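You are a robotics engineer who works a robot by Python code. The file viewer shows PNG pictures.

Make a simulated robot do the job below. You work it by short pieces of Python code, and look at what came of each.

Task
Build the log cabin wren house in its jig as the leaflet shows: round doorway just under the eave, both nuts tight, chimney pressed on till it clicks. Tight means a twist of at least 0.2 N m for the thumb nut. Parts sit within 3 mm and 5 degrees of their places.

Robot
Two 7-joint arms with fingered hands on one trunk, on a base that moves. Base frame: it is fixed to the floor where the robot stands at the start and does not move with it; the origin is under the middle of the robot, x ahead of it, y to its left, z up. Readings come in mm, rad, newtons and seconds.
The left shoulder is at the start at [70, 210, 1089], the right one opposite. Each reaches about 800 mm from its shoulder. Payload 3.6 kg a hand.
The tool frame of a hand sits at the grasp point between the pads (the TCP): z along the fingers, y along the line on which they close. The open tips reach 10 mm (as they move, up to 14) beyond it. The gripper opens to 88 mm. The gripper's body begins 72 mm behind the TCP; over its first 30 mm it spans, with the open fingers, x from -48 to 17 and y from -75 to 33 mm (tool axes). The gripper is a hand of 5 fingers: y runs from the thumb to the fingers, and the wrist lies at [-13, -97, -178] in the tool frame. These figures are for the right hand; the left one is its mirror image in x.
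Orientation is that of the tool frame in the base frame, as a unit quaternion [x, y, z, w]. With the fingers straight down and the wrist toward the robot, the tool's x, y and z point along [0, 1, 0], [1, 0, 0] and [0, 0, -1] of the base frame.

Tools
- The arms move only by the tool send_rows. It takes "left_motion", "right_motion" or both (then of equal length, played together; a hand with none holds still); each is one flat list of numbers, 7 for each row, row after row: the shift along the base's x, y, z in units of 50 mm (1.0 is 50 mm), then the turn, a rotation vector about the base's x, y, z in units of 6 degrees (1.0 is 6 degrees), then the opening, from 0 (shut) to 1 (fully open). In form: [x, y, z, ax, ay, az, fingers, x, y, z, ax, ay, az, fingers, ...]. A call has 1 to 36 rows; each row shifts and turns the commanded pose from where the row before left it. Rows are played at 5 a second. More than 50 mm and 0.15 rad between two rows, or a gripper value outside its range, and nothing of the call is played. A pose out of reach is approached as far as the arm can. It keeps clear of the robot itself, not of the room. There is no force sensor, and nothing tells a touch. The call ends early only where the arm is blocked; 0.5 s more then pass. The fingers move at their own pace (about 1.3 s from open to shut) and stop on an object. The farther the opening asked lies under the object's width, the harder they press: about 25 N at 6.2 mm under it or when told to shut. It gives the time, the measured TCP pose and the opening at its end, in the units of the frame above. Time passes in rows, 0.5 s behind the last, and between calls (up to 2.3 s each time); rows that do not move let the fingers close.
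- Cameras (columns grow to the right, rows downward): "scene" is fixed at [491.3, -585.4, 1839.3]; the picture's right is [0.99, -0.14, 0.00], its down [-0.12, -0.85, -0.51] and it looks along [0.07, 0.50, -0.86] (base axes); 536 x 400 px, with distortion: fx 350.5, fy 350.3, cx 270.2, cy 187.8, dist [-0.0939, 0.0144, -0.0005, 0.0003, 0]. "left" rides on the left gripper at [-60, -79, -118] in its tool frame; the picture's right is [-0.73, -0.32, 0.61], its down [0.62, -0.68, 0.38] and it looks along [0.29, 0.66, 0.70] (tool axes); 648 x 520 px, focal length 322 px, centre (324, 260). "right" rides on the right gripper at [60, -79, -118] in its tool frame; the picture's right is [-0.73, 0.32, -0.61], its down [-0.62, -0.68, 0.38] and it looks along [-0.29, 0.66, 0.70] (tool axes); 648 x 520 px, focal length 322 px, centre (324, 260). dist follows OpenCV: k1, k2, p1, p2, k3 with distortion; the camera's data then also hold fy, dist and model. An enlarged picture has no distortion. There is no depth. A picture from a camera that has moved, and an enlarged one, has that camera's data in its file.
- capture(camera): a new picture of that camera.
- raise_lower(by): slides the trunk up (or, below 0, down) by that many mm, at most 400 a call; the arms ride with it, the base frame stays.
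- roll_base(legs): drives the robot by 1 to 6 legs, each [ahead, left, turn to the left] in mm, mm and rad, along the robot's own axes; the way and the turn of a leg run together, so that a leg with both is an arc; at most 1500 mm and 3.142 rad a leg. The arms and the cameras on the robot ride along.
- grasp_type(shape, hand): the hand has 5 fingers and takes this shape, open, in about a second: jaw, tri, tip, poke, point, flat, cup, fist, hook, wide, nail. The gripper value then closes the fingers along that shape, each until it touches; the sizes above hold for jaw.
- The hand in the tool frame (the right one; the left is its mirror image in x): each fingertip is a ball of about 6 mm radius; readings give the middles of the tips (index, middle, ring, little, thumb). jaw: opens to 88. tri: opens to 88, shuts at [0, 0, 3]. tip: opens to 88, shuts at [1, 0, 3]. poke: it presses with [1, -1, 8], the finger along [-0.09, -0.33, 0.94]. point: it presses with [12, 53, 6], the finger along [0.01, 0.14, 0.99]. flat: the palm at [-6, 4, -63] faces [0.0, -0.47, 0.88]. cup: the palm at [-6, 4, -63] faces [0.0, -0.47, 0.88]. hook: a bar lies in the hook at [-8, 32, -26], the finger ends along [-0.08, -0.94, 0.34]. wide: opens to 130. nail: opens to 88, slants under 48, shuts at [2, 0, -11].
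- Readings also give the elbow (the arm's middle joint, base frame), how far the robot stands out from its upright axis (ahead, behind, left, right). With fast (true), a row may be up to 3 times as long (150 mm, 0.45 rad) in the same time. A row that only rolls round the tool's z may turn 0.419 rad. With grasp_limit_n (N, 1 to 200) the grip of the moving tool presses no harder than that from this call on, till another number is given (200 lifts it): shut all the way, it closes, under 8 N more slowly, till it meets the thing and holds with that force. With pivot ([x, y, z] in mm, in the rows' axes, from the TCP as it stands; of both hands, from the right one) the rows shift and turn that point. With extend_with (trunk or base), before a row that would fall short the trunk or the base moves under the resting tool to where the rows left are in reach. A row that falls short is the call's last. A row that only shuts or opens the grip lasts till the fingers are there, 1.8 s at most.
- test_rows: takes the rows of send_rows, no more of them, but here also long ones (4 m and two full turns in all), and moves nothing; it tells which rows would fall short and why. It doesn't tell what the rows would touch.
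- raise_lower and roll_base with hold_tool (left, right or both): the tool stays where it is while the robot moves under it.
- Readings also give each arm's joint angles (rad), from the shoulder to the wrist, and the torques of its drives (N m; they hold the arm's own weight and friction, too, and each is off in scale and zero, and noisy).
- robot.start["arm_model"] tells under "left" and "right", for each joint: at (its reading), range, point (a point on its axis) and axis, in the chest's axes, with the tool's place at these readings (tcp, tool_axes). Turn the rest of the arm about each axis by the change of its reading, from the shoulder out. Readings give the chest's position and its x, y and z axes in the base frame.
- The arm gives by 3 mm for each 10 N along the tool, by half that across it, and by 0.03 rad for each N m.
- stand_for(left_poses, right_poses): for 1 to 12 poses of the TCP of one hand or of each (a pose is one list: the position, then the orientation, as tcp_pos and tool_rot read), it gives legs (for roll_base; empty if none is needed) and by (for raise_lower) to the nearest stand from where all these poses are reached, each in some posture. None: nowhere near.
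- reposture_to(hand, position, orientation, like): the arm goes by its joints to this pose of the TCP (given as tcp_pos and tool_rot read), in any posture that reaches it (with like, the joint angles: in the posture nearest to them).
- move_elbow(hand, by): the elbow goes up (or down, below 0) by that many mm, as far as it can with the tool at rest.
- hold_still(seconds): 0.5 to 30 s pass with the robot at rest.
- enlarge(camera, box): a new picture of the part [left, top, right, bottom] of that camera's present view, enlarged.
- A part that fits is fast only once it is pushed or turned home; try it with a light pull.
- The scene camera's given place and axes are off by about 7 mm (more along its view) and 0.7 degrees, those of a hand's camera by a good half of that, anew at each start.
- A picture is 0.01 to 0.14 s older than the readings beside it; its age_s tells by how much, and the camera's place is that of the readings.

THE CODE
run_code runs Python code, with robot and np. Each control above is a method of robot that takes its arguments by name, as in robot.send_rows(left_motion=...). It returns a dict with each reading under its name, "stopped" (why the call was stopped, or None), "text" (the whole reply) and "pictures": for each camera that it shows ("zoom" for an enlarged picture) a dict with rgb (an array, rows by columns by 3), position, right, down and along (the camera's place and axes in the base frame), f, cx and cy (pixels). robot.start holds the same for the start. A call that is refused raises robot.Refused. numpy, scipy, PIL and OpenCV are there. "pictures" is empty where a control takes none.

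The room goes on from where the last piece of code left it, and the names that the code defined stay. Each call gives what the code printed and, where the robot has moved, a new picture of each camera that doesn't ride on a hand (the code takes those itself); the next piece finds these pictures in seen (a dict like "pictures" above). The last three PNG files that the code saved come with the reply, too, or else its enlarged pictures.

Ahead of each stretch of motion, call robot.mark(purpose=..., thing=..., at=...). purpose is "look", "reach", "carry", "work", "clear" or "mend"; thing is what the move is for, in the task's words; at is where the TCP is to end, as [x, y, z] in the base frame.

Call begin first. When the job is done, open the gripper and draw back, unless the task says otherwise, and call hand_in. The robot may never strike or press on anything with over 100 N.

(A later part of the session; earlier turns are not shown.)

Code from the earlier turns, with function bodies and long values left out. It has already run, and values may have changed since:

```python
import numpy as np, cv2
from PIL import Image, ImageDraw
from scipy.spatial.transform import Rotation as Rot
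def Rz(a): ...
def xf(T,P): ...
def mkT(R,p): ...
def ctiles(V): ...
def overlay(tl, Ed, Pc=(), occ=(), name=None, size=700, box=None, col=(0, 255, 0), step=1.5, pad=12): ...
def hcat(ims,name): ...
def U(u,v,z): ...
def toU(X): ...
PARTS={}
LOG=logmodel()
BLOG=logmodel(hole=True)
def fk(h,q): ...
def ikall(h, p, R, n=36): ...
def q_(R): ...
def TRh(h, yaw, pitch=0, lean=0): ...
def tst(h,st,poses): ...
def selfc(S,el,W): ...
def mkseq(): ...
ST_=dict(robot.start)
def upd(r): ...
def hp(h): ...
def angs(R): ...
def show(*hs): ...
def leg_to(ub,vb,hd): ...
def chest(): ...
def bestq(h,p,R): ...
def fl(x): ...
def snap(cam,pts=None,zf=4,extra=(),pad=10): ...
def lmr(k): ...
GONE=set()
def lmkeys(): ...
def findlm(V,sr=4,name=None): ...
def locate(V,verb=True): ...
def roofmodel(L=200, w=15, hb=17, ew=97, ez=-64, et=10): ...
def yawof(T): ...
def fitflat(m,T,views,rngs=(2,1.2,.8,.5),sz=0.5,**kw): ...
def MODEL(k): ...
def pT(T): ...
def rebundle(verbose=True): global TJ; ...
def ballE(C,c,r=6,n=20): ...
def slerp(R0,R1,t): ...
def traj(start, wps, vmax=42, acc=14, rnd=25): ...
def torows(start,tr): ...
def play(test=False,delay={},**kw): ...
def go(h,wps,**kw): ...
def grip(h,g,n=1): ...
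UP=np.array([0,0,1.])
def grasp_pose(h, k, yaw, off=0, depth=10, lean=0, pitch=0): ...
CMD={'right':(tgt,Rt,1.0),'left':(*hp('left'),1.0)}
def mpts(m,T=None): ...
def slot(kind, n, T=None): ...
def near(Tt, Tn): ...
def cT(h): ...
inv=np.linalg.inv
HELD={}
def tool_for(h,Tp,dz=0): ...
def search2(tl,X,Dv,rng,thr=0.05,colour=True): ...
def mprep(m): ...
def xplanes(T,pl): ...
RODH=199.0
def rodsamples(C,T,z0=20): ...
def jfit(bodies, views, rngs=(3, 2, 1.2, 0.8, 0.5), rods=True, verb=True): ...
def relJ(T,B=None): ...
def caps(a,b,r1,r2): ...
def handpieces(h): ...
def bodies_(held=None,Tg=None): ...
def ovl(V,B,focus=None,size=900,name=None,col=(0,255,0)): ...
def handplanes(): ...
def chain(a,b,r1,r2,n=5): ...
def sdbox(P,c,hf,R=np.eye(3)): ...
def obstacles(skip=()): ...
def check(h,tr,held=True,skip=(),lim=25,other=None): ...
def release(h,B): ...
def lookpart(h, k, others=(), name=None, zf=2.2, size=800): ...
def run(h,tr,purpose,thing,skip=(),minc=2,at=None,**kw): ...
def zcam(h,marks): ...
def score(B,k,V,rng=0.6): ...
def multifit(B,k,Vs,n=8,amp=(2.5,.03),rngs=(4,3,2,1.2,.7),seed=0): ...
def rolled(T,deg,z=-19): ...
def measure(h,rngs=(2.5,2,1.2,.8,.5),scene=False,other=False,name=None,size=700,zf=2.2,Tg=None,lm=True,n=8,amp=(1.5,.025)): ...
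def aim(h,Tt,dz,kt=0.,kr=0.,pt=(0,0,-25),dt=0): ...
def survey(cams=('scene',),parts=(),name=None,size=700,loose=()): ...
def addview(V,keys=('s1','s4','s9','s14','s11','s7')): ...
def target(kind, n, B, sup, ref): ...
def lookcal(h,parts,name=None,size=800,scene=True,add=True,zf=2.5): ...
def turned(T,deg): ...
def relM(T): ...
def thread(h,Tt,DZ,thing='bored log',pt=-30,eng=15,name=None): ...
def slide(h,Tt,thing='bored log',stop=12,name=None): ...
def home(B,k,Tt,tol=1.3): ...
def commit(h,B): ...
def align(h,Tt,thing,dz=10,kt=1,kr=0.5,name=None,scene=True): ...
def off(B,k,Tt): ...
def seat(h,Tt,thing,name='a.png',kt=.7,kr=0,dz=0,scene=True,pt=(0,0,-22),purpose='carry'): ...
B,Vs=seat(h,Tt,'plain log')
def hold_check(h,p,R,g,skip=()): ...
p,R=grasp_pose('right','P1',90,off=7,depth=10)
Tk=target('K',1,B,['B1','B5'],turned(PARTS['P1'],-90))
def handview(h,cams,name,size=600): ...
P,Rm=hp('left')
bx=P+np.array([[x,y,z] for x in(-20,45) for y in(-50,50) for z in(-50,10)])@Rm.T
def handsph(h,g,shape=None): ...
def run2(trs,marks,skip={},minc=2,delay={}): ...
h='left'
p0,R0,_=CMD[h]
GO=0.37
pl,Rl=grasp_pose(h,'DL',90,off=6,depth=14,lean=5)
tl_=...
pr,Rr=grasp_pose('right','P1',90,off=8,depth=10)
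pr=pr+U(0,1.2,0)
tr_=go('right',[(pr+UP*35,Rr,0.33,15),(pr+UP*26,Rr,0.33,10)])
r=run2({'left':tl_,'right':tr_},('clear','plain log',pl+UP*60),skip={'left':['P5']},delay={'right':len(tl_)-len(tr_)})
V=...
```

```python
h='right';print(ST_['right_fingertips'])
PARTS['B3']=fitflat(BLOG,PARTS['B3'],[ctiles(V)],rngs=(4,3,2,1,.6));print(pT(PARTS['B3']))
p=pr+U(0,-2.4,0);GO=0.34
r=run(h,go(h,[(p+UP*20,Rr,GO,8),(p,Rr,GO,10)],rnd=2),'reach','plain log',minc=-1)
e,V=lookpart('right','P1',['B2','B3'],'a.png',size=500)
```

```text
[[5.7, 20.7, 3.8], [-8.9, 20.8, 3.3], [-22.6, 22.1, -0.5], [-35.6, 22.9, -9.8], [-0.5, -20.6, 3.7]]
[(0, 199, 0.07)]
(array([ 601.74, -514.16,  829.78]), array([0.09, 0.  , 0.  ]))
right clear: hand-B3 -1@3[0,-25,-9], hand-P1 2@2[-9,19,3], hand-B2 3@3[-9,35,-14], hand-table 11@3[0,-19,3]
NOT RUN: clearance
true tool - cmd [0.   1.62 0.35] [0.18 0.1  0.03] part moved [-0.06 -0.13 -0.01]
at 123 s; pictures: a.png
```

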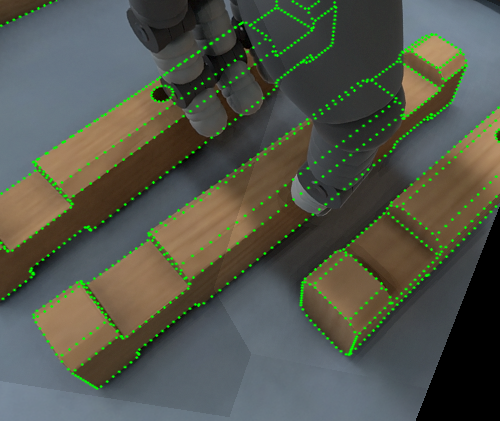

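```python
r=run(h,go(h,[(p+UP*20,Rr,GO,8),(p,Rr,GO,10)],rnd=2),'reach','plain log',minc=-2)
G=0.18;r=play(right=grip(h,G),grasp_limit_n=12);print(ST_['right_fingertips'])
HELD[h]=('P1',inv(cT(h))@turned(PARTS['P1'],-3)@mkT(np.eye(3),[0,-2.5,0]));GONE.add('P1');print(HELD[h][1].round(2))
Tt=Tk;p,R=tool_for(h,Tt,0);p0,R0,_=CMD[h];print(angs(R),toU(p))
tr=go(h,[(p0+UP*60,R0,G,25),(U(545,-450,1000),slerp(R0,R,.55),G),(U(585,-370,1058),R,G),(p+UP*190,R,G),(p+UP*110,R,G,25)],rnd=18)
r=run(h,tr,'carry','plain log',at=p,skip=['B3'],minc=1);print(ST_['right_fingertips'])
if r:B,Vs=measure(h,name='a.png',amp=(2,.035),n=12,size=700)
```

```text
right clear: hand-B3 -1@3[0,-25,-9], hand-P1 2@2[-9,19,3], hand-B2 3@3[-9,35,-14], hand-table 11@3[0,-19,3]
4 rows: ['every row is in reach']
right 4 rows; err [ 0.8 -0.3  1.3] [0.   0.   0.08] gap 26.7
{"right joints allow a turn about the tool's z of": [0.698, -1.745]}
right [ 530.9 -470.6  821.2] [89.87  0.    0.  ] gap 26.7 q [ 1.36  1.04 -2.01  1.38  2.4  -0.87 -1.74]
t 124.2 base [  70.9 -160.4] -0.26 chest z 1219.6
right 1 rows; err [ 0.8 -0.2  1.1] [0.   0.   0.08] gap 18.8
{"right joints allow a turn about the tool's z of": [0.698, -1.745]}
[[5.0, 15.2, 3.1], [-9.5, 15.0, 3.3], [-23.3, 13.7, 1.3], [-36.0, 11.7, -10.2], [0.9, -15.9, 2.5]]
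[[ -1.    -0.05   0.    -7.86]
 [ -0.05   1.     0.    -1.3 ]
 [  0.     0.    -1.   -10.  ]
 [  0.     0.     0.     1.  ]]
[3.30263307 0.         0.        ] [ 595.29202041 -186.0008159   867.26439309]
right clear: part-table 4@0, hand-B2 6@0[-9,35,-14], hand-table 14@0[0,-19,3], part-B2 23@0
23 rows: ['every row is in reach']
right 23 rows; err [-0.6  0.5  0.8] [-0.16  0.02  0.19] gap 17.2
{"right joints allow a turn about the tool's z of": [1.571, -0.873]}
right [ 594.7 -185.5  978.1] [ 3.5   0.03 -0.16] gap 17.2 q [ 1.8   0.4  -2.03  1.89  0.95 -1.12  1.67]
t 131.4 base [  70.9 -160.4] -0.26 chest z 1218.3
[[5.0, 15.2, 3.1], [-9.2, 14.7, 4.4], [-22.9, 14.8, 0.4], [-36.0, 11.7, -10.2], [-0.3, -14.4, 2.1]]
  scores [205, 205, 205, 204, 104, 103, 101, 99, 92, 91, 87, 72]
  base [-0.  0.  0.] yaw -0.00 tilt 0.00 roll -0.00 n [(148, 0.13)] sd [0.08 0.09 0.02]
  B5 [-0.34 61.85 45.17] yaw 0.08 tilt -0.08 roll 0.03 n [(193, 0.06)] sd [0.12 0.13 0.25]
  P5 [-60.45   0.49  60.24] yaw 89.99 tilt 0.00 roll -0.00 n [] sd [0.5 0.5 0.3]
  P1 [ 62.41   0.57 169.74] yaw -90.75 tilt 0.73 roll -1.04 n [(307, 0.1)] sd [0.2  0.21 0.16]
  cam n [(array([-1.2,  0.4,  0.8]), array([ 0.2, -0.1, -1.3]), 7)] score 204
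at 131 s; pictures: scene, a.png
```

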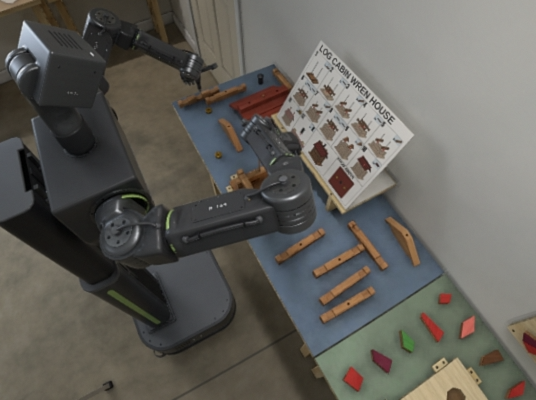

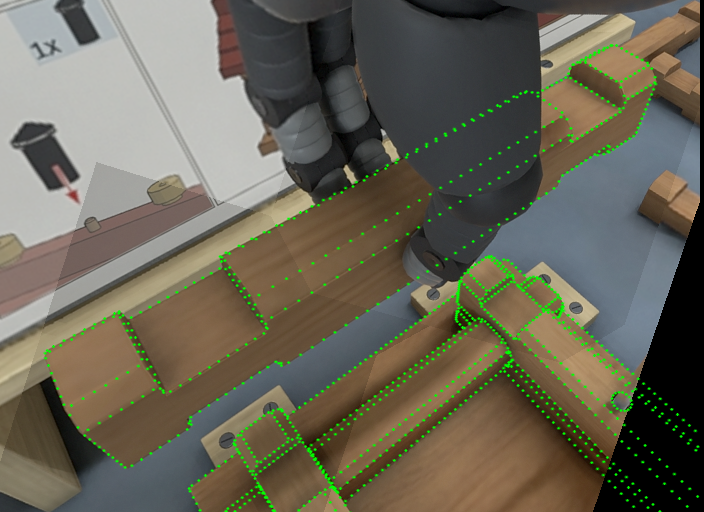

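```python
Tt=target('K',1,B,['B1','B5'],B['P1'][1])
p,R=aim(h,Tt,0,kt=1,kr=0,pt=(0,0,-22));print(angs(R))
r=run(h,go(h,[(p+UP*85,R,G,25),(p+UP*30,R,G,22),(p+UP*11,R,G,8)],rnd=8),'carry','plain log',at=p)
if r:
    B,Vs=measure(h,name='a.png',n=6,size=450);Tt=target('K',1,B,['B1','B5'],Tt)
    if off(B,'P1',Tt)<2.6:
        B,Vs=seat(h,Tt,'plain log',scene=False);home(B,'P1',Tt);off(B,'P1',Tt)
```

```text
target [60.65  0.82 60.26] yaw 90.19 tilt 0.00 roll 0.00
[ 4.22056145  0.05064778 -0.73065909]
right clear: part-B5 1@7, part-B1 1@7, hand-rodR 9@7[-13,-75,-149], part-P4 11@7, hand-rodL 11@6[66,-90,-132], hand-ledge 14@6[-9,42,-28], hand-P4 22@7[0,-19,3], hand-leaflet 25@7[-9,42,-28]
8 rows: ['every row is in reach']
right 8 rows; err [ 0.7 -0.3  0.8] [0.16 0.01 0.36] gap 16.2
{"right joints allow a turn about the tool's z of": [1.571, -0.873]}
right [ 594.7 -186.2  879.5] [ 4.58  0.05 -0.57] gap 16.2 q [ 1.58  0.34 -2.11  1.77  0.72 -1.06  1.76]
t 133.7 base [  70.9 -160.4] -0.26 chest z 1218.1
  scores [174, 174, 174, 173, 173, 72]
  base [0. 0. 0.] yaw -0.00 tilt 0.00 roll 0.00 n [(72, 0.06)] sd [0.19 0.14 0.02]
  B5 [ 0.24 61.78 45.19] yaw 0.15 tilt -0.09 roll 0.05 n [(83, 0.03)] sd [0.17 0.13 0.25]
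  P5 [-60.35   0.53  60.24] yaw 89.98 tilt -0.00 roll 0.00 n [] sd [0.5 0.5 0.3]
  P1 [61.42  0.61 70.86] yaw -89.35 tilt 0.65 roll -0.61 n [(243, 0.1)] sd [0.17 0.16 0.19]
  cam n [(array([-0.2, -0.5,  0.8]), array([ 0.4, -1.2,  0.3]), 2)] score 175
  target [61.   0.9 60.3] yaw 90.08 tilt 0.00 roll 0.00
  notch offsets [[0.05, 0.49], [0.07, -0.77]]
  seat move [  0.2   0.2 -10.6]
right clear: part-B1 -7@4, part-B5 -7@4, part-P4 -0@4, hand-rodR 10@0[-13,-75,-149], hand-rodL 10@2[44,-78,-131], hand-P4 12@4[0,-19,3], hand-ledge 13@1[-9,42,-28], hand-B1 23@4[-36,19,-11]
5 rows: ['every row is in reach']
right 5 rows; err [-1.6 -1.3  0.6] [-0.28  0.06  0.12] gap 17.5
{"right joints allow a turn about the tool's z of": [1.571, -0.873]}
right [ 592.6 -187.   868.6] [ 3.75  0.15 -1.46] gap 17.5 q [ 1.57  0.32 -2.13  1.75  0.7  -1.06  1.78]
t 135.3 base [  70.9 -160.4] -0.26 chest z 1218.1
  scores [160, 159, 159, 159, 159, 72]
  base [ 0. -0.  0.] yaw -0.00 tilt 0.00 roll 0.00 n [(77, 0.05)] sd [0.19 0.13 0.02]
  B5 [-0.09 61.63 44.98] yaw -0.06 tilt 0.04 roll 0.03 n [(93, 0.03)] sd [0.15 0.13 0.22]
  P5 [-60.42   0.51  60.24] yaw 90.00 tilt -0.00 roll 0.00 n [] sd [0.5 0.5 0.3]
  P1 [60.65  0.12 60.31] yaw -89.94 tilt 0.44 roll -0.18 n [(229, 0.1)] sd [0.17 0.15 0.18]
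  cam n [(array([-0.2, -0.1,  0.6]), array([ 1.6, -1.6, -0.2]), 2)] score 159
  home [ 0.8  -0.59  0.01] [-0.01  0.44 -0.18]
  notch offsets [[0.63, -0.68], [0.63, -0.65]]
at 135 s; pictures: scene, a.png
```

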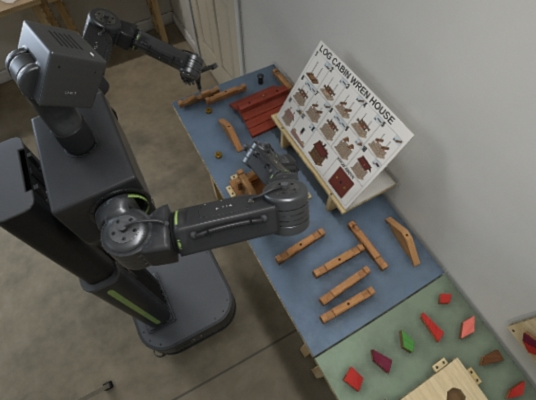

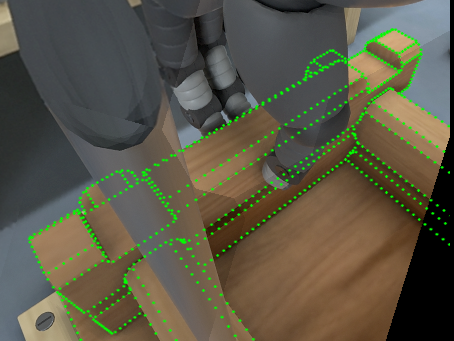

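```python
commit(h,B)
print([[bestq(h,U(531,v,z),TRh(h,92,0,-49))[0].round(2) for z in(1052,960,878)] for v in(-134,-256)])
p0,R0,_=CMD[h];GO=0.36
p,R=grasp_pose(h,'B2',90,off=2.8,depth=13,lean=-45);hold_check(h,p,R,GO)
tr=grip(h,GO,2)+traj((p0,R0,GO),[(p0+UP*35,R0,GO,20),(p0+UP*70,R0,GO,30),(U(594,-186,1052),R0,GO),(U(570,-330,1052),TRh(h,38,0,-18),GO),(U(530,-405,990),TRh(h,80,0,-38),GO),(p+UP*70,R,GO,30),(p+UP*32,R,GO,15)])
robot.mark(purpose="clear",thing="plain log",at=fl(U(594,-186,1052)))
r=run(h,tr,'reach','bored log',skip=['P1'],at=p)
if r:B,Vs=survey(('scene','right'),['B2'],'a.png',800)
```

```text
[[np.float64(0.23), np.float64(0.33), np.float64(0.49)], [np.float64(0.11), np.float64(0.22), np.float64(0.39)]]
right clear: hand-B2 3@0[0,-19,3], hand-table 7@0[5,19,3]
right clear: hand-rodR 10@0[-13,-75,-149], hand-rodL 10@3[44,-78,-131], hand-B2 11@25[5,19,3], hand-P4 12@0[0,-19,3], hand-ledge 12@3[-9,42,-28], hand-leaflet 23@3[-9,42,-28], hand-B1 23@0[-36,19,-11]
26 rows: ['every row is in reach']
right 26 rows; err [ 0.5 -0.3 -0.3] [-0.12  0.3  -0.1 ] gap 29.4
{"right joints allow a turn about the tool's z of": [2.094, -2.618]}
right [ 522.6 -415.9  848.7] [ 9.445e+01  9.000e-02 -4.469e+01] gap 29.4 q [ 0.83  1.33 -1.54  1.93  2.39 -0.14 -2.39]
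t 142.2 base [  70.9 -160.4] -0.26 chest z 1218.3
no landmarks
  P5 [-61.63   0.08  60.68] yaw 90.09 tilt 0.08 roll -0.11 n [(383, 0.12), (132, 0.18)] sd [0.11 0.13 0.07]
  P1 [60.15 -0.25 60.58] yaw -90.13 tilt 0.13 roll 0.02 n [(371, 0.1), (78, 0.25)] sd [0.12 0.17 0.18]
   B2 moved [0.2 0.3 0.1] score [133, 217]
at 142 s; pictures: scene, a.png
```

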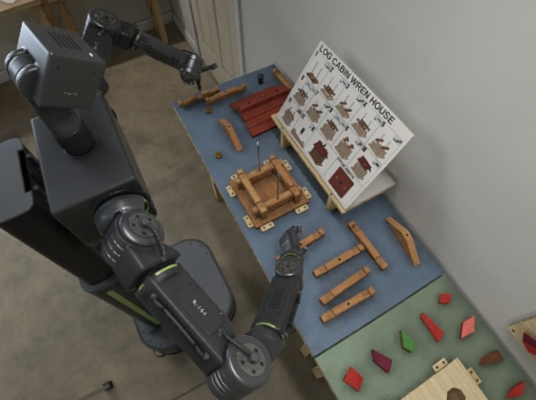

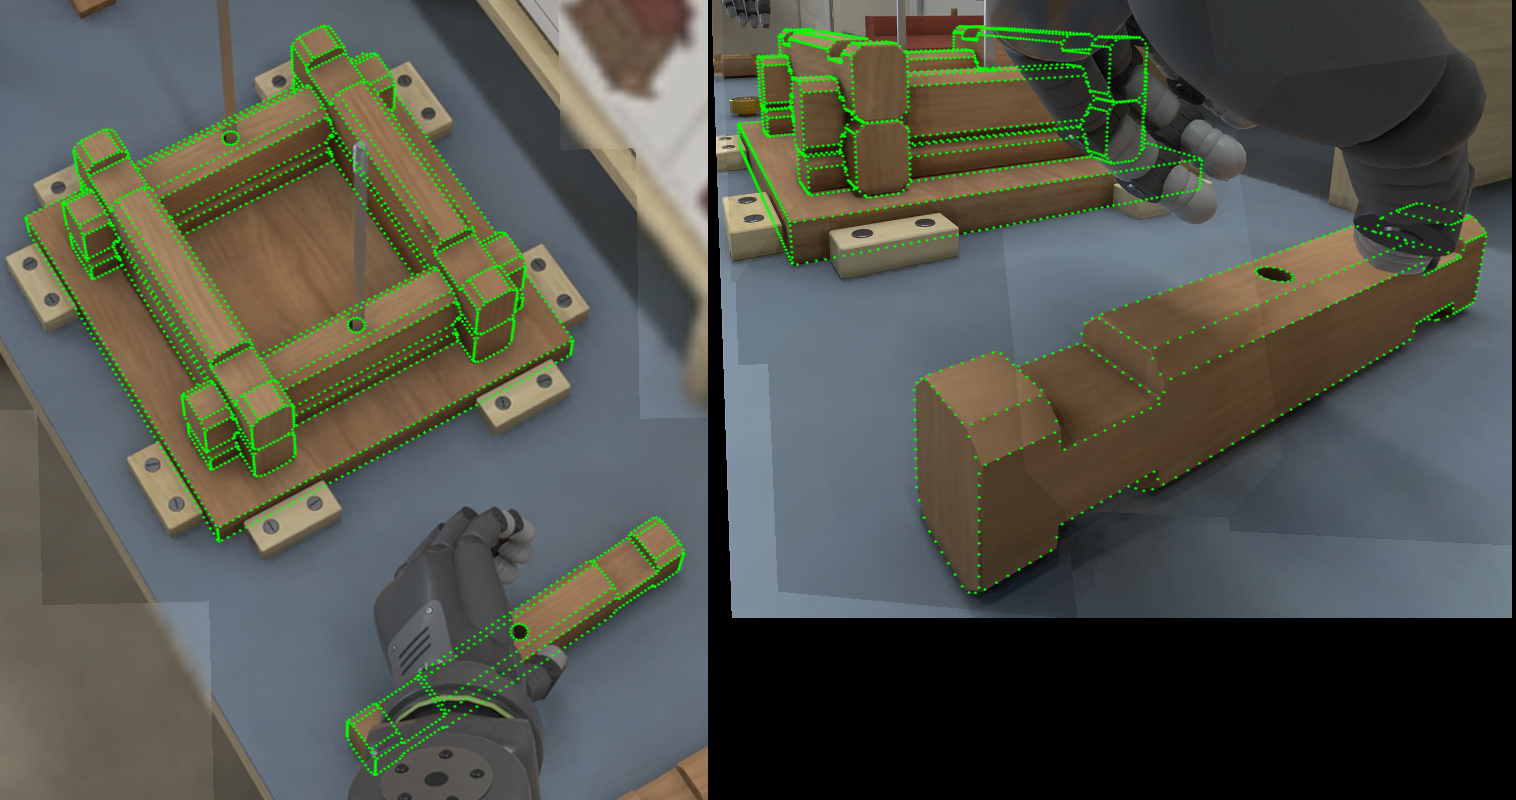

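```python
print('base shift',relJ(B['base'][1]));TJ=B['base'][1].copy()
def lean_pred(h,T):
    # how a bored log usually settles in the leaned grip
    ix=CMD[h][1][:,0]*(1 if h=='right' else -1);ix=ix*[1,1,0];ix/=np.linalg.norm(ix);y=CMD[h][1][:,1];c=xf(T,[0,0,-14])
    Rr_=Rz(np.radians(-2 if h=='right' else 2))@Rot.from_rotvec(np.cross(ix,UP)*np.radians(3.5)).as_matrix()
    return mkT(Rr_@T[:3,:3],c+Rr_@(T[:3,3]-c)-y*1.0)
def take_bored(h,k,side,n,via,turn=0):
    global G
    G=0.18;r=play(**{h:grip(h,G)},grasp_limit_n=15);print(ST_[h+'_fingertips'])
    HELD[h]=(k,inv(cT(h))@lean_pred(h,PARTS[k]));GONE.add(k)
    Tt=near(slot(side,n),turned(PARTS[k],turn));DZ=RODH+30-(45+30*n)
    p,R=tool_for(h,Tt,DZ+7);p0,R0,_=CMD[h];print(angs(R))
    tr=go(h,[(p0+UP*40,R0,G,25)]+via(p,R,p0,R0)+[(p+UP*14,R,G,25),(p,R,G,10)],rnd=16)
    return Tt,DZ,tr,p-UP*(DZ+7)
p,R=grasp_pose(h,'B2',90,off=2.8,depth=13,lean=-45)
r=run(h,go(h,[(p,R,0.36,12)]),'reach','bored log')
Tt,DZ,tr,at=take_bored(h,'B2','L',1,lambda p,R,p0,R0:[(U(525,-370,1040),R,G),(U(528,-320,1062),R,G),(p+U(0,-35,18),R,G)])
r=run(h,tr,'carry','bored log',at=at)
if r:B,Vs=measure(h,name='a.png',scene=True,amp=(2,.04),n=12,size=600)
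```

```text
base shift [ 0.09  0.02 -0.01] yaw 0.01 tilt 0.00 roll 0.00
right clear: hand-B2 3@3[0,-19,3], hand-table 7@3[5,19,3]
4 rows: ['every row is in reach']
right 4 rows; err [-0.1 -0.8  1.3] [-0.12  0.3  -0.03] gap 29.4
{"right joints allow a turn about the tool's z of": [2.094, -2.618]}
right [ 522.1 -416.   818.3] [ 9.445e+01  9.000e-02 -4.469e+01] gap 29.4 q [ 0.63  1.26 -1.37  1.84  2.46 -0.16 -2.53]
t 143.5 base [  70.9 -160.4] -0.26 chest z 1218.3
right 1 rows; err [-0.5  0.7 -0.4] [ 0.    0.07 -0.11] gap 18.8
{"right joints allow a turn about the tool's z of": [2.094, -2.618]}
[[5.0, 16.1, 2.9], [-8.6, 16.5, 2.7], [-23.0, 10.9, 0.0], [-36.5, 12.9, -10.4], [-0.9, -15.1, 2.4]]
[ 92.07240314   0.12210975 -48.49789429]
right clear: part-table -1@0, hand-table 9@0[5,19,3], part-rodL 13@15, hand-rodL 16@15[5,19,3]
16 rows: ['every row is in reach']
right 16 rows; err [-0.2 -1.2  0.1] [-0.04  0.21  0.12] gap 17.1
{"right joints allow a turn about the tool's z of": [1.92, -2.618]}
right [ 530.4 -134.1 1039.9] [ 92.19   0.16 -48.28] gap 17.1 q [ 1.32  0.63 -1.5   2.28  0.55 -0.99 -0.04]
t 150.6 base [  70.9 -160.4] -0.26 chest z 1217.9
  scores [173, 173, 173, 173, 173, 173, 173, 173, 120, 58, 57, 41]
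  base [0. 0. 0.] yaw 0.00 tilt 0.00 roll 0.00 n [(113, 0.04), (381, 0.21)] sd [0.1  0.1  0.02]
  P5 [-61.79   0.37  60.69] yaw 90.13 tilt 0.08 roll -0.10 n [(30, 0.03)] sd [0.32 0.25 0.28]
  P1 [60.06 -0.25 60.52] yaw -90.11 tilt 0.09 roll 0.04 n [(155, 0.12), (371, 0.11)] sd [0.11 0.14 0.16]
  B2 [1.0000e-02 6.2390e+01 2.3535e+02] yaw 1.02 tilt -1.44 roll 0.41 n [(218, 0.06), (179, 0.13)] sd [0.12 0.18 0.18]
  cam n [(array([-0.2, -1.3,  0.2]), array([0.3, 0.1, 1.6]), 2)] score 173
at 151 s; pictures: scene, a.png
```

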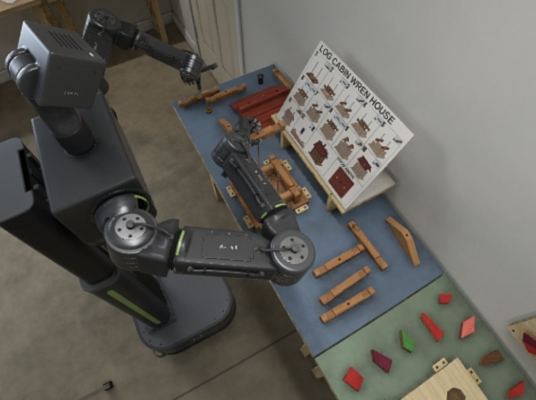

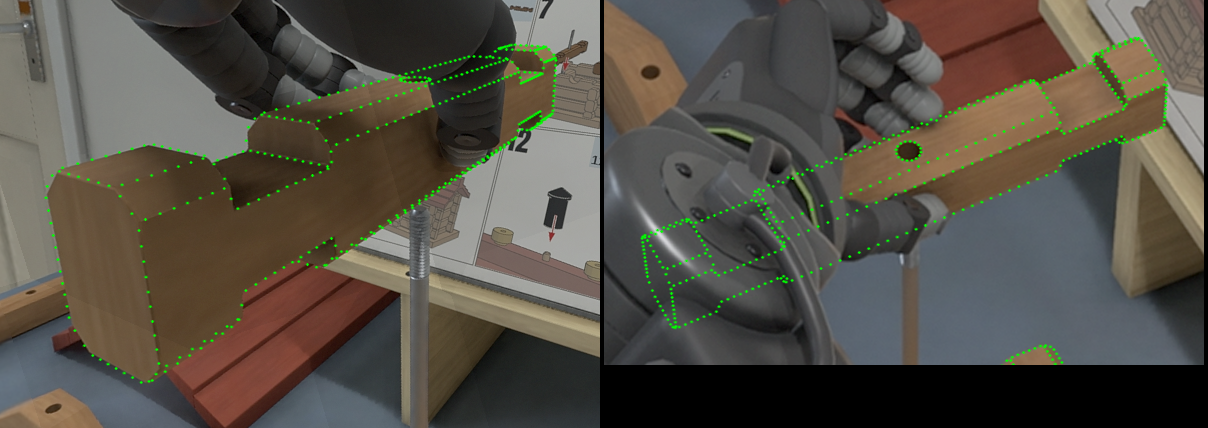

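```python
def finish_bored(h,k,side,n,sup,Tt,DZ,thing='bored log'):
    o=thread(h,Tt,DZ,name='a.png')
    if not o:return None,Tt
    B,Vs=o;Tt=target(side,n,B,sup,Tt)
    B,Vs=slide(h,Tt,name='a.png');Tt=target(side,n,B,sup,Tt)
    if off(B,k,Tt)>2.6:return B,Tt
    B,Vs=seat(h,Tt,thing,kt=.5);home(B,k,Tt);return B,Tt
B,Tt=finish_bored(h,'B2','L',1,['P5','P1'],Tt,DZ)
```

```text
right clear: hand-rodL 7@5[0,-19,3], part-rodL 11@3
6 rows: ['every row is in reach']
right 6 rows; err [ 0.4 -0.4 -0.5] [ 0.04 -0.05  0.21] gap 16.8
{"right joints allow a turn about the tool's z of": [1.92, -2.618]}
right [ 530.6 -134.7 1018. ] [ 91.21   0.48 -47.61] gap 16.8 q [ 1.27  0.63 -1.52  2.26  0.49 -0.99 -0.03]
t 152.5 base [  70.9 -160.4] -0.26 chest z 1217.9
  scores [182, 182, 182, 96, 57]
  base [-0.  0.  0.] yaw -0.00 tilt 0.00 roll -0.00 n [(119, 0.04), (387, 0.19)] sd [0.1  0.1  0.02]
  P5 [-61.9    0.33  60.67] yaw 90.03 tilt 0.14 roll -0.15 n [(78, 0.12)] sd [0.28 0.24 0.27]
  P1 [60.09 -0.18 60.32] yaw -90.10 tilt 0.18 roll 0.06 n [(127, 0.11), (368, 0.11)] sd [0.11 0.14 0.16]
  B2 [  1.24  60.54 213.87] yaw 0.24 tilt 1.88 roll -0.33 n [(237, 0.07), (171, 0.12)] sd [0.12 0.17 0.17]
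  cam n [(array([ 0.8, -2.6,  0.5]), array([ 1.5, -0.8, -0.6]), 2)] score 180
  height error -0.1
  target [-0.85 61.   75.52] yaw -0.14 tilt 0.00 roll 0.00
right clear: part-rodL 0@4, part-P1 1@8, part-P5 1@8, hand-rodL 7@2[0,-19,3], part-B5 12@8, hand-B5 18@8[5,19,3]
9 rows: ['every row is in reach']
right 9 rows; err [-0.6 -1.3 -0. ] [-0.03  0.27  0.04] gap 17.2
{"right joints allow a turn about the tool's z of": [2.269, -2.618]}
right [ 527.9 -134.9  892. ] [ 90.57   0.24 -49.17] gap 17.2 q [ 0.96  0.6  -1.62  2.07  0.05 -0.82  0.03]
t 154.9 base [  70.9 -160.4] -0.26 chest z 1218.6
no landmarks
  scores [278, 277, 277, 277, 277]
  base [-0.  0.  0.] yaw -0.00 tilt 0.00 roll 0.00 n [(122, 0.12), (381, 0.16)] sd [0.1  0.12 0.02]
  P5 [-61.62   0.21  60.47] yaw 89.96 tilt 0.14 roll 0.03 n [(100, 0.04), (116, 0.13)] sd [0.11 0.16 0.15]
  P1 [60.08 -0.26 60.36] yaw -90.16 tilt 0.10 roll 0.11 n [(115, 0.04), (295, 0.09)] sd [0.11 0.14 0.13]
  B2 [-0.75 60.94 87.14] yaw -1.66 tilt 0.40 roll -0.59 n [(353, 0.07), (196, 0.15)] sd [0.12 0.16 0.12]
  cam n [(array([ 0.3, -0.6,  0. ]), array([ 2.1, -0.2,  1.2]), 0)] score 278
  target [-0.81 60.97 75.39] yaw -0.09 tilt 0.00 roll 0.00
  notch offsets [[-0.28, -1.81], [-0.23, 1.3]]
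  seat move [  0.2   0.2 -11.8]
right clear: part-P1 -8@4, part-P5 -7@4, part-B5 -0@4, part-rodL 0@0, hand-rodL 6@2[0,-19,3], hand-B5 7@4[5,19,3], part-P4 15@4, part-P2 16@4, hand-P5 19@4[5,32,-31]
5 rows: ['every row is in reach']
right 5 rows; err [-0.1  0.7 -1.2] [-0.26  0.1   0.06] gap 17.2
{"right joints allow a turn about the tool's z of": [2.269, -2.618]}
right [ 528.6 -132.8  879. ] [ 92.05   0.47 -49.53] gap 17.2 q [ 0.95  0.6  -1.64  2.03  0.03 -0.76  0.03]
t 156.7 base [  70.9 -160.4] -0.26 chest z 1219.7
no landmarks
  scores [245, 245, 245, 245, 244, 96]
  base [0. 0. 0.] yaw -0.00 tilt 0.00 roll 0.00 n [(115, 0.18), (392, 0.18)] sd [0.1  0.12 0.02]
  P5 [-61.68   0.54  60.45] yaw 89.93 tilt 0.15 roll -0.04 n [(89, 0.04), (110, 0.15)] sd [0.12 0.16 0.14]
  P1 [60.06 -0.22 60.31] yaw -90.11 tilt 0.05 roll 0.09 n [(99, 0.04), (308, 0.1)] sd [0.11 0.14 0.14]
  B2 [-0.6  61.65 75.36] yaw -0.48 tilt 0.02 roll -0.27 n [(304, 0.07), (178, 0.12)] sd [0.12 0.16 0.12]
  cam n [(array([-0.1,  0.1,  0.4]), array([2.2, 0.2, 0. ]), 0)] score 238
  home [ 0.15  0.75 -0.03] [-0.36  0.02 -0.27]
at 157 s; pictures: scene, a.png
```

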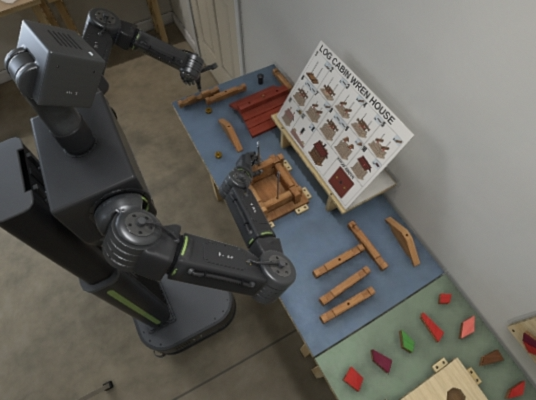

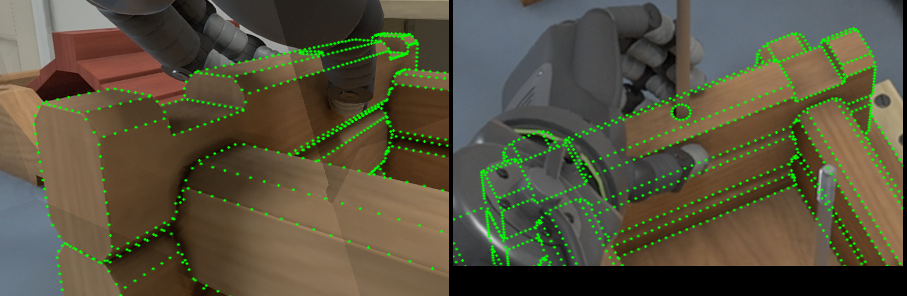

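```python
commit(h,B);p0,R0,_=CMD[h];GO=0.37
p,R=grasp_pose(h,'B3',90,off=2.8,depth=13,lean=-45);hold_check(h,p,R,GO)
tr=grip(h,GO,2)+traj((p0,R0,GO),[(p0+U(-10,0,25),R0,GO,20),(p0+U(-58,0,52),R0,GO,30),(U(470,-330,925),R,GO),(p+U(-20,20,80),R,GO),(p+UP*32,R,GO,20)],rnd=18)
robot.mark(purpose="clear",thing="bored log",at=fl(p0+U(-58,0,52)))
r=run(h,tr,'reach','bored log',skip=['B2'],at=p)
if r:
    B,Vs=survey(('scene',),['B3','P3']);e,V=lookpart(h,'B3',['DU','P3'],'a.png',size=600)
```

```text
right clear: hand-B3 4@0[0,-19,3], hand-table 7@0[5,19,3], hand-B4 18@0[66,-90,-132], hand-DU 21@0[0,-29,-23]
right clear: hand-rodL 6@0[0,-19,3], hand-B5 7@0[5,19,3], hand-B3 11@19[5,19,3], hand-P5 19@0[5,32,-31]
20 rows: ['every row is in reach']
right 20 rows; err [-0.3 -0.1 -1.1] [-0.17  0.15  0.17] gap 30.8
{"right joints allow a turn about the tool's z of": [3.665, -3.316]}
right [ 598.7 -514.3  847.7] [ 90.26   0.17 -44.85] gap 30.8 q [ 1.44  1.21 -2.19  1.5   0.18  0.42  0.03]
t 163.7 base [  70.9 -160.4] -0.26 chest z 1215.5
  P1 [60.09 -0.21 60.32] yaw -90.09 tilt 0.10 roll -0.05 n [(303, 0.09)] sd [0.14 0.39 0.61]
  B2 [-0.52 61.42 75.36] yaw -0.39 tilt -0.01 roll 0.39 n [(345, 0.09)] sd [0.12 0.39 0.57]
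   B3 moved [ 0.2  1.1 -0. ] score [164]
   P3 moved [-0.2 -0.1 -0. ] score [248]
true tool - cmd [ 0.56  0.35 -1.47] [-0.25  0.41  0.2 ] part moved [ 0.07  0.1  -0.02]
at 164 s; pictures: scene, a.png
```

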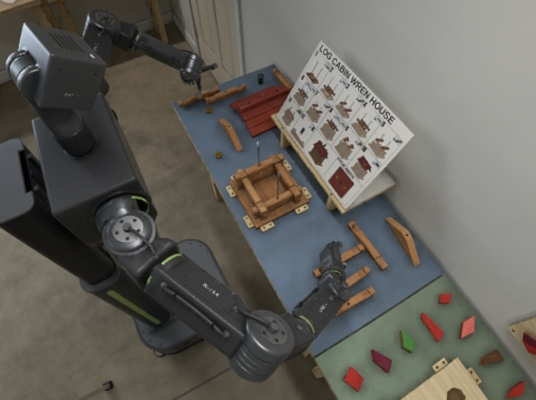

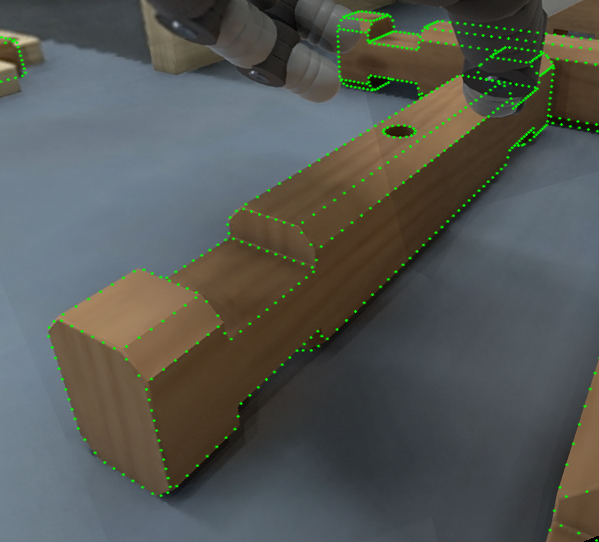

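```python
p,R=grasp_pose(h,'B3',90,off=2.8,depth=13,lean=-45);p=p+U(0,-0.5,0.7)
r=run(h,go(h,[(p,R,0.36,12)]),'reach','bored log')
Tt,DZ,tr,at=take_bored(h,'B3','R',1,lambda p,R,p0,R0:[(U(560,-460,940),R,G),(U(535,-350,1045),R,G),(p+U(0,-35,14),R,G)])
r=run(h,tr,'carry','bored log',at=at)
if r:B,Vs=measure(h,name='a.png',scene=True,amp=(2,.04),n=12,size=500)
```

```text
right clear: hand-B3 4@3[0,-19,3], hand-table 8@3[5,19,3], hand-B4 18@3[66,-90,-132], hand-DU 22@3[0,-29,-23]
4 rows: ['every row is in reach']
right 4 rows; err [-0.2 -0.5 -2.1] [-0.17  0.15 -0.01] gap 30.8
{"right joints allow a turn about the tool's z of": [3.84, -3.142]}
right [ 598.9 -514.1  815.4] [ 90.26   0.17 -44.85] gap 30.8 q [ 1.29  1.16 -2.1   1.41  0.26  0.45 -0.07]
t 165.0 base [  70.9 -160.4] -0.26 chest z 1215.5
right 1 rows; err [-0.2 -0.5 -2.1] [-0.1   0.03 -0.23] gap 17.9
{"right joints allow a turn about the tool's z of": [3.84, -3.142]}
[[4.4, 14.9, 4.2], [-9.7, 16.5, 3.7], [-23.2, 12.1, -0.2], [-35.3, 11.8, -10.5], [1.3, -13.6, 1.8]]
[ 92.07240293   0.12216076 -48.49799364]
right clear: part-table -1@0, part-P3 7@0, hand-table 10@0[5,19,3], part-rodR 13@13, hand-rodR 17@13[5,19,3], hand-B4 20@0[66,-90,-132]
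14 rows: ['every row is in reach']
right 14 rows; err [ 0.6  2.1 -0.4] [ 0.01 -0.06 -0.09] gap 17.4
{"right joints allow a turn about the tool's z of": [0.0, -3.491]}
right [ 531.3 -253.3 1040.1] [ 91.99   0.12 -48.55] gap 17.4 q [ 1.46  1.09 -1.66  2.4  -2.46  0.66  2.94]
t 169.9 base [  70.9 -160.4] -0.26 chest z 1220.1
no landmarks
  scores [184, 184, 184, 184, 184, 184, 184, 183, 173, 114, 67, 64]
  base [ 0. -0.  0.] yaw 0.00 tilt 0.00 roll 0.00 n [(277, 0.13), (275, 0.19)] sd [0.1  0.11 0.02]
  P1 [60.12 -0.19 60.36] yaw -90.17 tilt 0.14 roll 0.06 n [(273, 0.12), (215, 0.08)] sd [0.12 0.14 0.14]
  B2 [-0.46 61.42 75.42] yaw -0.55 tilt -0.13 roll 0.22 n [(339, 0.09), (106, 0.1)] sd [0.11 0.17 0.15]
  B3 [  0.39 -59.05 235.89] yaw 1.09 tilt -0.28 roll -0.66 n [(244, 0.07), (152, 0.11)] sd [0.12 0.14 0.11]
  cam n [(array([-0.1, -0. ,  0.9]), array([ 0.7,  0.1, -1.6]), 0)] score 184
at 170 s; pictures: scene, a.png
```

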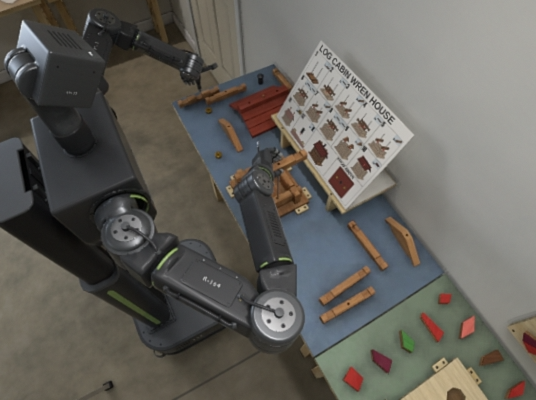

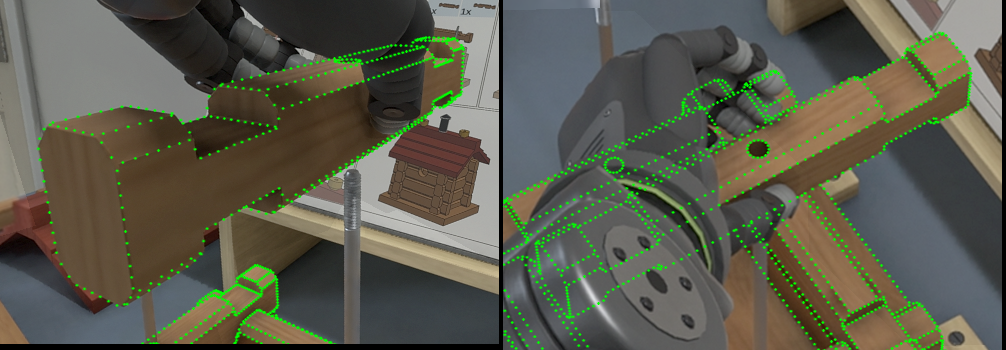

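```python
p,R=aim(h,Tt,0,kt=1,kr=1,pt=(0,0,-30));print(angs(R))
for dy in(0,2.5):
    Rr_=Rz(np.radians(dy))@R
    play(test=True,right=go(h,[(p+UP*(DZ+4),Rr_,G,8),(p,Rr_,G,20)]))
c,Rc=chest()
for z in(DZ,100,50,0):
    s=[t for t in ikall(h,Rc.T@(p+UP*z-c),Rc.T@R,72) if t[1][5]>0 and t[1][1]<1.5];print(z,[(round(t[0],2),t[1].round(2).tolist()) for t in s[:2]])
```

```text
[ 90.92805337  -0.54211588 -48.23054525]
10 rows: ['every row is in reach']
10 rows: ['every row is in reach']
154.0 [(np.float64(0.13), [1.25, 1.09, -1.46, 2.39, -2.45, 0.7, 2.86]), (np.float64(0.13), [1.08, 1.08, -1.27, 2.39, -2.4, 0.76, 2.77])]
100 [(np.float64(0.19), [0.9, 1.05, -1.27, 2.32, -2.58, 0.68, 2.76]), (np.float64(0.19), [0.76, 1.02, -1.11, 2.32, -2.53, 0.73, 2.66])]
50 [(np.float64(0.28), [0.4, 0.89, -0.84, 2.24, -2.54, 0.72, 2.41]), (np.float64(0.28), [0.31, 0.84, -0.74, 2.24, -2.51, 0.77, 2.31])]
0 [(np.float64(0.39), [0.05, 0.6, -0.49, 2.12, -2.45, 0.8, 1.93]), (np.float64(0.39), [0.01, 0.54, -0.43, 2.12, -2.44, 0.85, 1.85])]
at 170 s; pictures: scene
```

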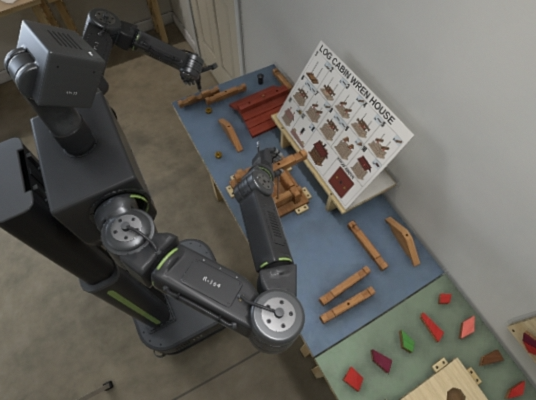

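```python
B,Tt=finish_bored(h,'B3','R',1,['P5','P1'],Tt,DZ)
```

```text
right clear: hand-rodR 7@5[5,19,3], part-rodR 11@2
6 rows: ['every row is in reach']
right 6 rows; err [ 0.6  1.  -1.8] [-0.1   0.01  0.05] gap 17.6
{"right joints allow a turn about the tool's z of": [0.175, -3.316]}
right [ 530.6 -256.2 1016.8] [ 90.98  -0.44 -48.72] gap 17.6 q [ 1.21  1.09 -1.48  2.38 -2.53  0.69  2.89]
t 171.7 base [  70.9 -160.4] -0.26 chest z 1220.6
no landmarks
  scores [182, 182, 182, 182, 74]
  base [0. 0. 0.] yaw -0.00 tilt 0.00 roll -0.00 n [(295, 0.14), (303, 0.19)] sd [0.1  0.11 0.02]
  P1 [60.19 -0.15 60.23] yaw -90.14 tilt 0.17 roll 0.02 n [(216, 0.09), (195, 0.1)] sd [0.12 0.14 0.14]
  B2 [-0.42 61.45 75.33] yaw -0.54 tilt -0.11 roll 0.19 n [(355, 0.1), (167, 0.12)] sd [0.11 0.16 0.13]
  B3 [ -0.29 -62.02 214.47] yaw 1.68 tilt -0.42 roll -0.09 n [(241, 0.09), (169, 0.14)] sd [0.12 0.14 0.11]
  cam n [(array([-1.1, -0.9,  0.3]), array([-1. , -1. ,  0.7]), 0)] score 181
  height error 0.5
  target [ -0.89 -60.64  75.27] yaw -0.35 tilt 0.00 roll 0.00
right clear: part-rodR 0@4, part-P5 1@8, part-P1 1@8, hand-rodR 7@4[0,-19,3], part-B1 11@8, hand-B1 18@8[5,19,3]
9 rows: ['every row is in reach']
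right 9 rows; err [ 0.6  0.4 -0.3] [-0.06  0.14  0.1 ] gap 17.9
{"right joints allow a turn about the tool's z of": [1.222, -2.967]}
right [ 529.9 -255.3  891.1] [ 88.94  -0.56 -48.18] gap 17.9 q [ 0.55  0.94 -1.15  2.17 -2.82  0.59  2.72]
t 174.1 base [  70.9 -160.4] -0.26 chest z 1220.1
  scores [246, 246, 246, 246, 118]
  base [0. 0. 0.] yaw -0.00 tilt 0.00 roll 0.00 n [(371, 0.08), (460, 0.19)] sd [0.09 0.1  0.02]
  P1 [60.16 -0.09 60.47] yaw -90.15 tilt 0.08 roll -0.03 n [(90, 0.1), (247, 0.09)] sd [0.1  0.12 0.12]
  B2 [-0.4  61.43 75.45] yaw -0.40 tilt -0.02 roll 0.47 n [(231, 0.06), (348, 0.1)] sd [0.09 0.12 0.09]
  B3 [ -1.02 -60.6   87.55] yaw -1.15 tilt -0.10 roll 0.39 n [(311, 0.07), (206, 0.14)] sd [0.1  0.12 0.09]
  cam n [(array([-0.2, -0.4,  0.9]), array([ 2. , -0.1, -1.7]), 1)] score 245
  target [ -0.86 -60.49  75.32] yaw -0.56 tilt 0.00 roll 0.00
  notch offsets [[-0.23, -0.61], [-0.23, 0.65]]
  seat move [  0.2  -0.1 -12.2]
right clear: part-P5 -7@3, part-P1 -7@3, part-B1 -1@3, part-rodR -0@0, hand-B1 6@3[5,19,3], hand-rodR 7@0[0,-19,3], part-P2 15@3, part-P4 15@3, hand-P5 21@3[5,29,-40]
4 rows: ['every row is in reach']
right 4 rows; err [-0.8  1.8 -1.8] [-0.06  0.19  0.13] gap 16.9
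{"right joints allow a turn about the tool's z of": [1.222, -2.793]}
right [ 528.7 -253.9  877.4] [ 89.55  -0.55 -48.07] gap 16.9 q [ 0.43  0.9  -1.02  2.14 -2.75  0.59  2.57]
t 175.5 base [  70.9 -160.4] -0.26 chest z 1220.0
  scores [201, 200, 200, 200, 200, 95]
  base [ 0.  0. -0.] yaw 0.00 tilt 0.00 roll 0.00 n [(388, 0.07), (469, 0.21)] sd [0.09 0.1  0.02]
  P1 [60.53 -0.15 60.48] yaw -89.91 tilt 0.06 roll 0.00 n [(86, 0.09), (255, 0.11)] sd [0.1  0.12 0.13]
  B2 [-0.36 61.54 75.41] yaw -0.42 tilt 0.01 roll 0.48 n [(209, 0.06), (348, 0.1)] sd [0.09 0.12 0.09]
  B3 [ -0.61 -60.76  75.43] yaw -0.49 tilt 0.02 roll 0.14 n [(249, 0.06), (186, 0.13)] sd [0.1  0.12 0.08]
  cam n [(array([-0.5, -0.7,  0.6]), array([ 0.9, -1. , -0. ]), 1)] score 192
  home [ 0.14 -0.36  0.11] [0.09 0.02 0.14]
at 176 s; pictures: scene, a.png
```

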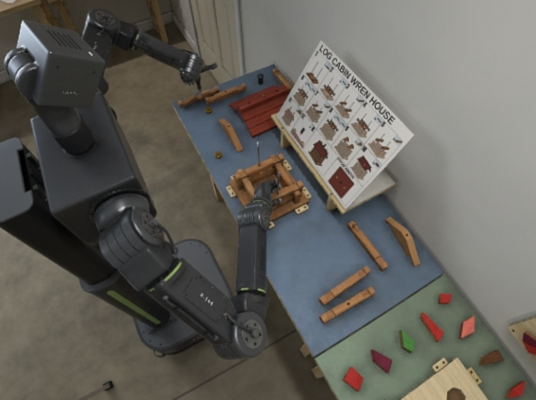

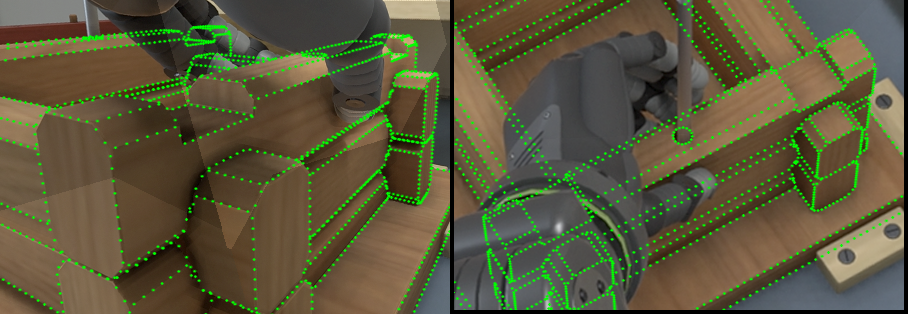

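```python
commit(h,B);p0,R0,_=CMD[h];GO=0.37
p,R=grasp_pose(h,'P3',0,off=8,depth=10);hold_check(h,p,R,GO)
w=[(p0+U(-10,0,25),R0,GO,20),(p0+U(-58,0,52),R0,GO,30),(U(480,-370,935),TRh(h,75,0,-40),GO),(U(620,-500,915),TRh(h,20,0,-10),GO),(p+UP*60,R,GO,30)]
trR=grip(h,GO,2)+traj((p0,R0,GO),w,rnd=18);check(h,trR,skip=['B3']);play(test=True,right=trR)
pk=slot('K',2)[:3,3]+U(0,8,-10);Rk=TRh(h,4)
play(test=True,right=trR+traj(trR[-1],[(p,R,GO),(p+UP*60,R,GO),(U(600,-480,1000),Rk,GO),(U(594,-370,1058),Rk,GO),(U(594,-187,1058),Rk,GO),(pk,Rk,GO)]))
e,V=lookpart('left','DL',['B6'],'a.png',size=700)
```

```text
right clear: hand-P3 4@0[0,-19,3], hand-table 11@0[0,-19,3]
right clear: hand-B1 6@0[5,19,3], hand-rodR 6@0[0,-19,3], hand-P5 21@0[5,32,-31]
22 rows: ['every row is in reach']
42 rows: ['right hand would fall short: row 14, 15, 16, 17, 18, 19, 20, 21 (row 14: joint 6, 7 at its end (1 is at the shoulder); short by 44.0 mm and 0.017 rad; another posture of the arm reaches the last pose; with extend_with the robot looks for a place from which the rows are in reach)']
true tool - cmd [-2.05  1.46 -0.91] [-0.21  0.29 -0.16] part moved [ 0.02 -0.06 -0.01]
at 176 s; pictures: scene, a.png
```

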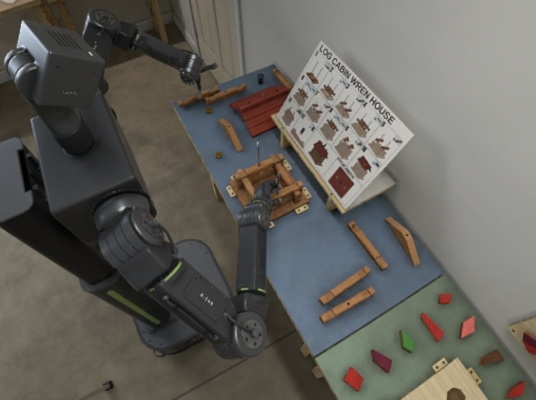

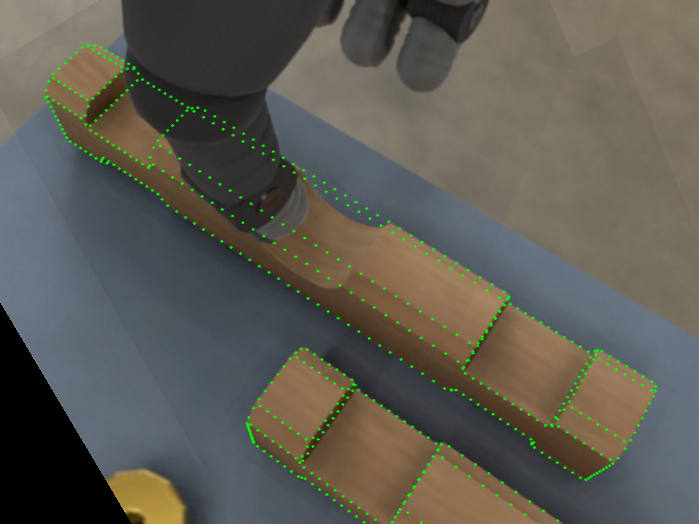

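```python
trR=grip('right',GO,2)+traj((p0,R0,GO),[w[0],w[1],(U(470,-400,950),TRh('right',85,0,-45),GO),(U(500,-470,950),TRh('right',80,0,-42),GO)],rnd=18)
pl,Rl=grasp_pose('left','DL',90,off=6,depth=14,lean=5);pl=pl+U(1.5,-1,0.7)
trL=go('left',[(pl+UP*30,Rl,0.36,15),(pl,Rl,0.36,10)])
r=run2({'left':trL,'right':trR},('reach','lower door log',pl),skip={'right':['B3']},minc=1,delay={'left':max(0,len(trR)-len(trL))})
def simrep(h,p,R,q1,g):
    q0=np.array(ST_[h+'_joint angles']);c,Rc=chest();tr=[];els=[]
    for t in np.linspace(0,1,16)[1:]:
        a,b,P,_=fk(h,q0*(1-t)+q1*t);tr.append((Rc@a+c,Rc@b,g));els.append(toU(Rc@P[3]+c))
    print([toU(t[0]).round().tolist() for t in tr[::2]]);return check(h,tr,lim=60)
if r:
    p,R=grasp_pose('right','P3',0,off=8,depth=10);tgt=p+UP*95;mg,q,el=bestq('right',tgt,R);print(mg,q.round(2));simrep('right',tgt,R,q,GO)
    e,V=lookpart('left','DL',['B6'],'a.png',size=600)
```

```text
left clear: hand-B6 2@12[0,-25,-9], hand-DL 4@12[-5,19,3], hand-table 8@12[0,-19,3]
right clear: hand-B1 6@0[5,19,3], hand-rodR 6@0[0,-19,3], hand-P5 21@0[5,32,-31]
13 rows: ['every row is in reach']
left 13 rows; err [-1.  -0.2  0.2] [-0.08  0.12 -0.2 ] gap 30.9
right 13 rows; err [ 0.5 -1.1 -0.9] [-0.04  0.23  0.15] gap 32.3
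{"left joints allow a turn about the tool's z of": [3.491, -1.571], "right joints allow a turn about the tool's z of": [1.571, -2.793]}
left [505.5 331.3 816.7] [ 8.986e+01  8.000e-02 -4.880e+00] gap 30.9 q [ 1.52  1.17 -2.27  1.67  0.83 -1.22  2.49]
right [ 500.5 -471.1  949.1] [ 8.015e+01  8.000e-02 -4.178e+01] gap 32.3 q [-0.85  1.37  0.47  2.22 -1.7   0.42  1.9 ]
t 179.9 base [  70.9 -160.4] -0.26 chest z 1217.5
0.7425017263289448 [ 1.42  0.93 -1.75  1.3   1.23 -0.67  0.55]
[[512.0, -468.0, 954.0], [549.0, -470.0, 959.0], [592.0, -478.0, 955.0], [634.0, -484.0, 938.0], [668.0, -484.0, 914.0], [692.0, -482.0, 894.0], [705.0, -488.0, 890.0], [708.0, -507.0, 915.0]]
right clear: hand-P3 46@11[0,-19,3], hand-ledge 50@9[5,19,3], hand-leaflet 54@8[5,27,-9]
true tool - cmd [-1.45 -0.11  1.48] [-0.07  0.28 -0.17] part moved [-0.   -0.04 -0.  ]
at 180 s; pictures: scene, a.png
```

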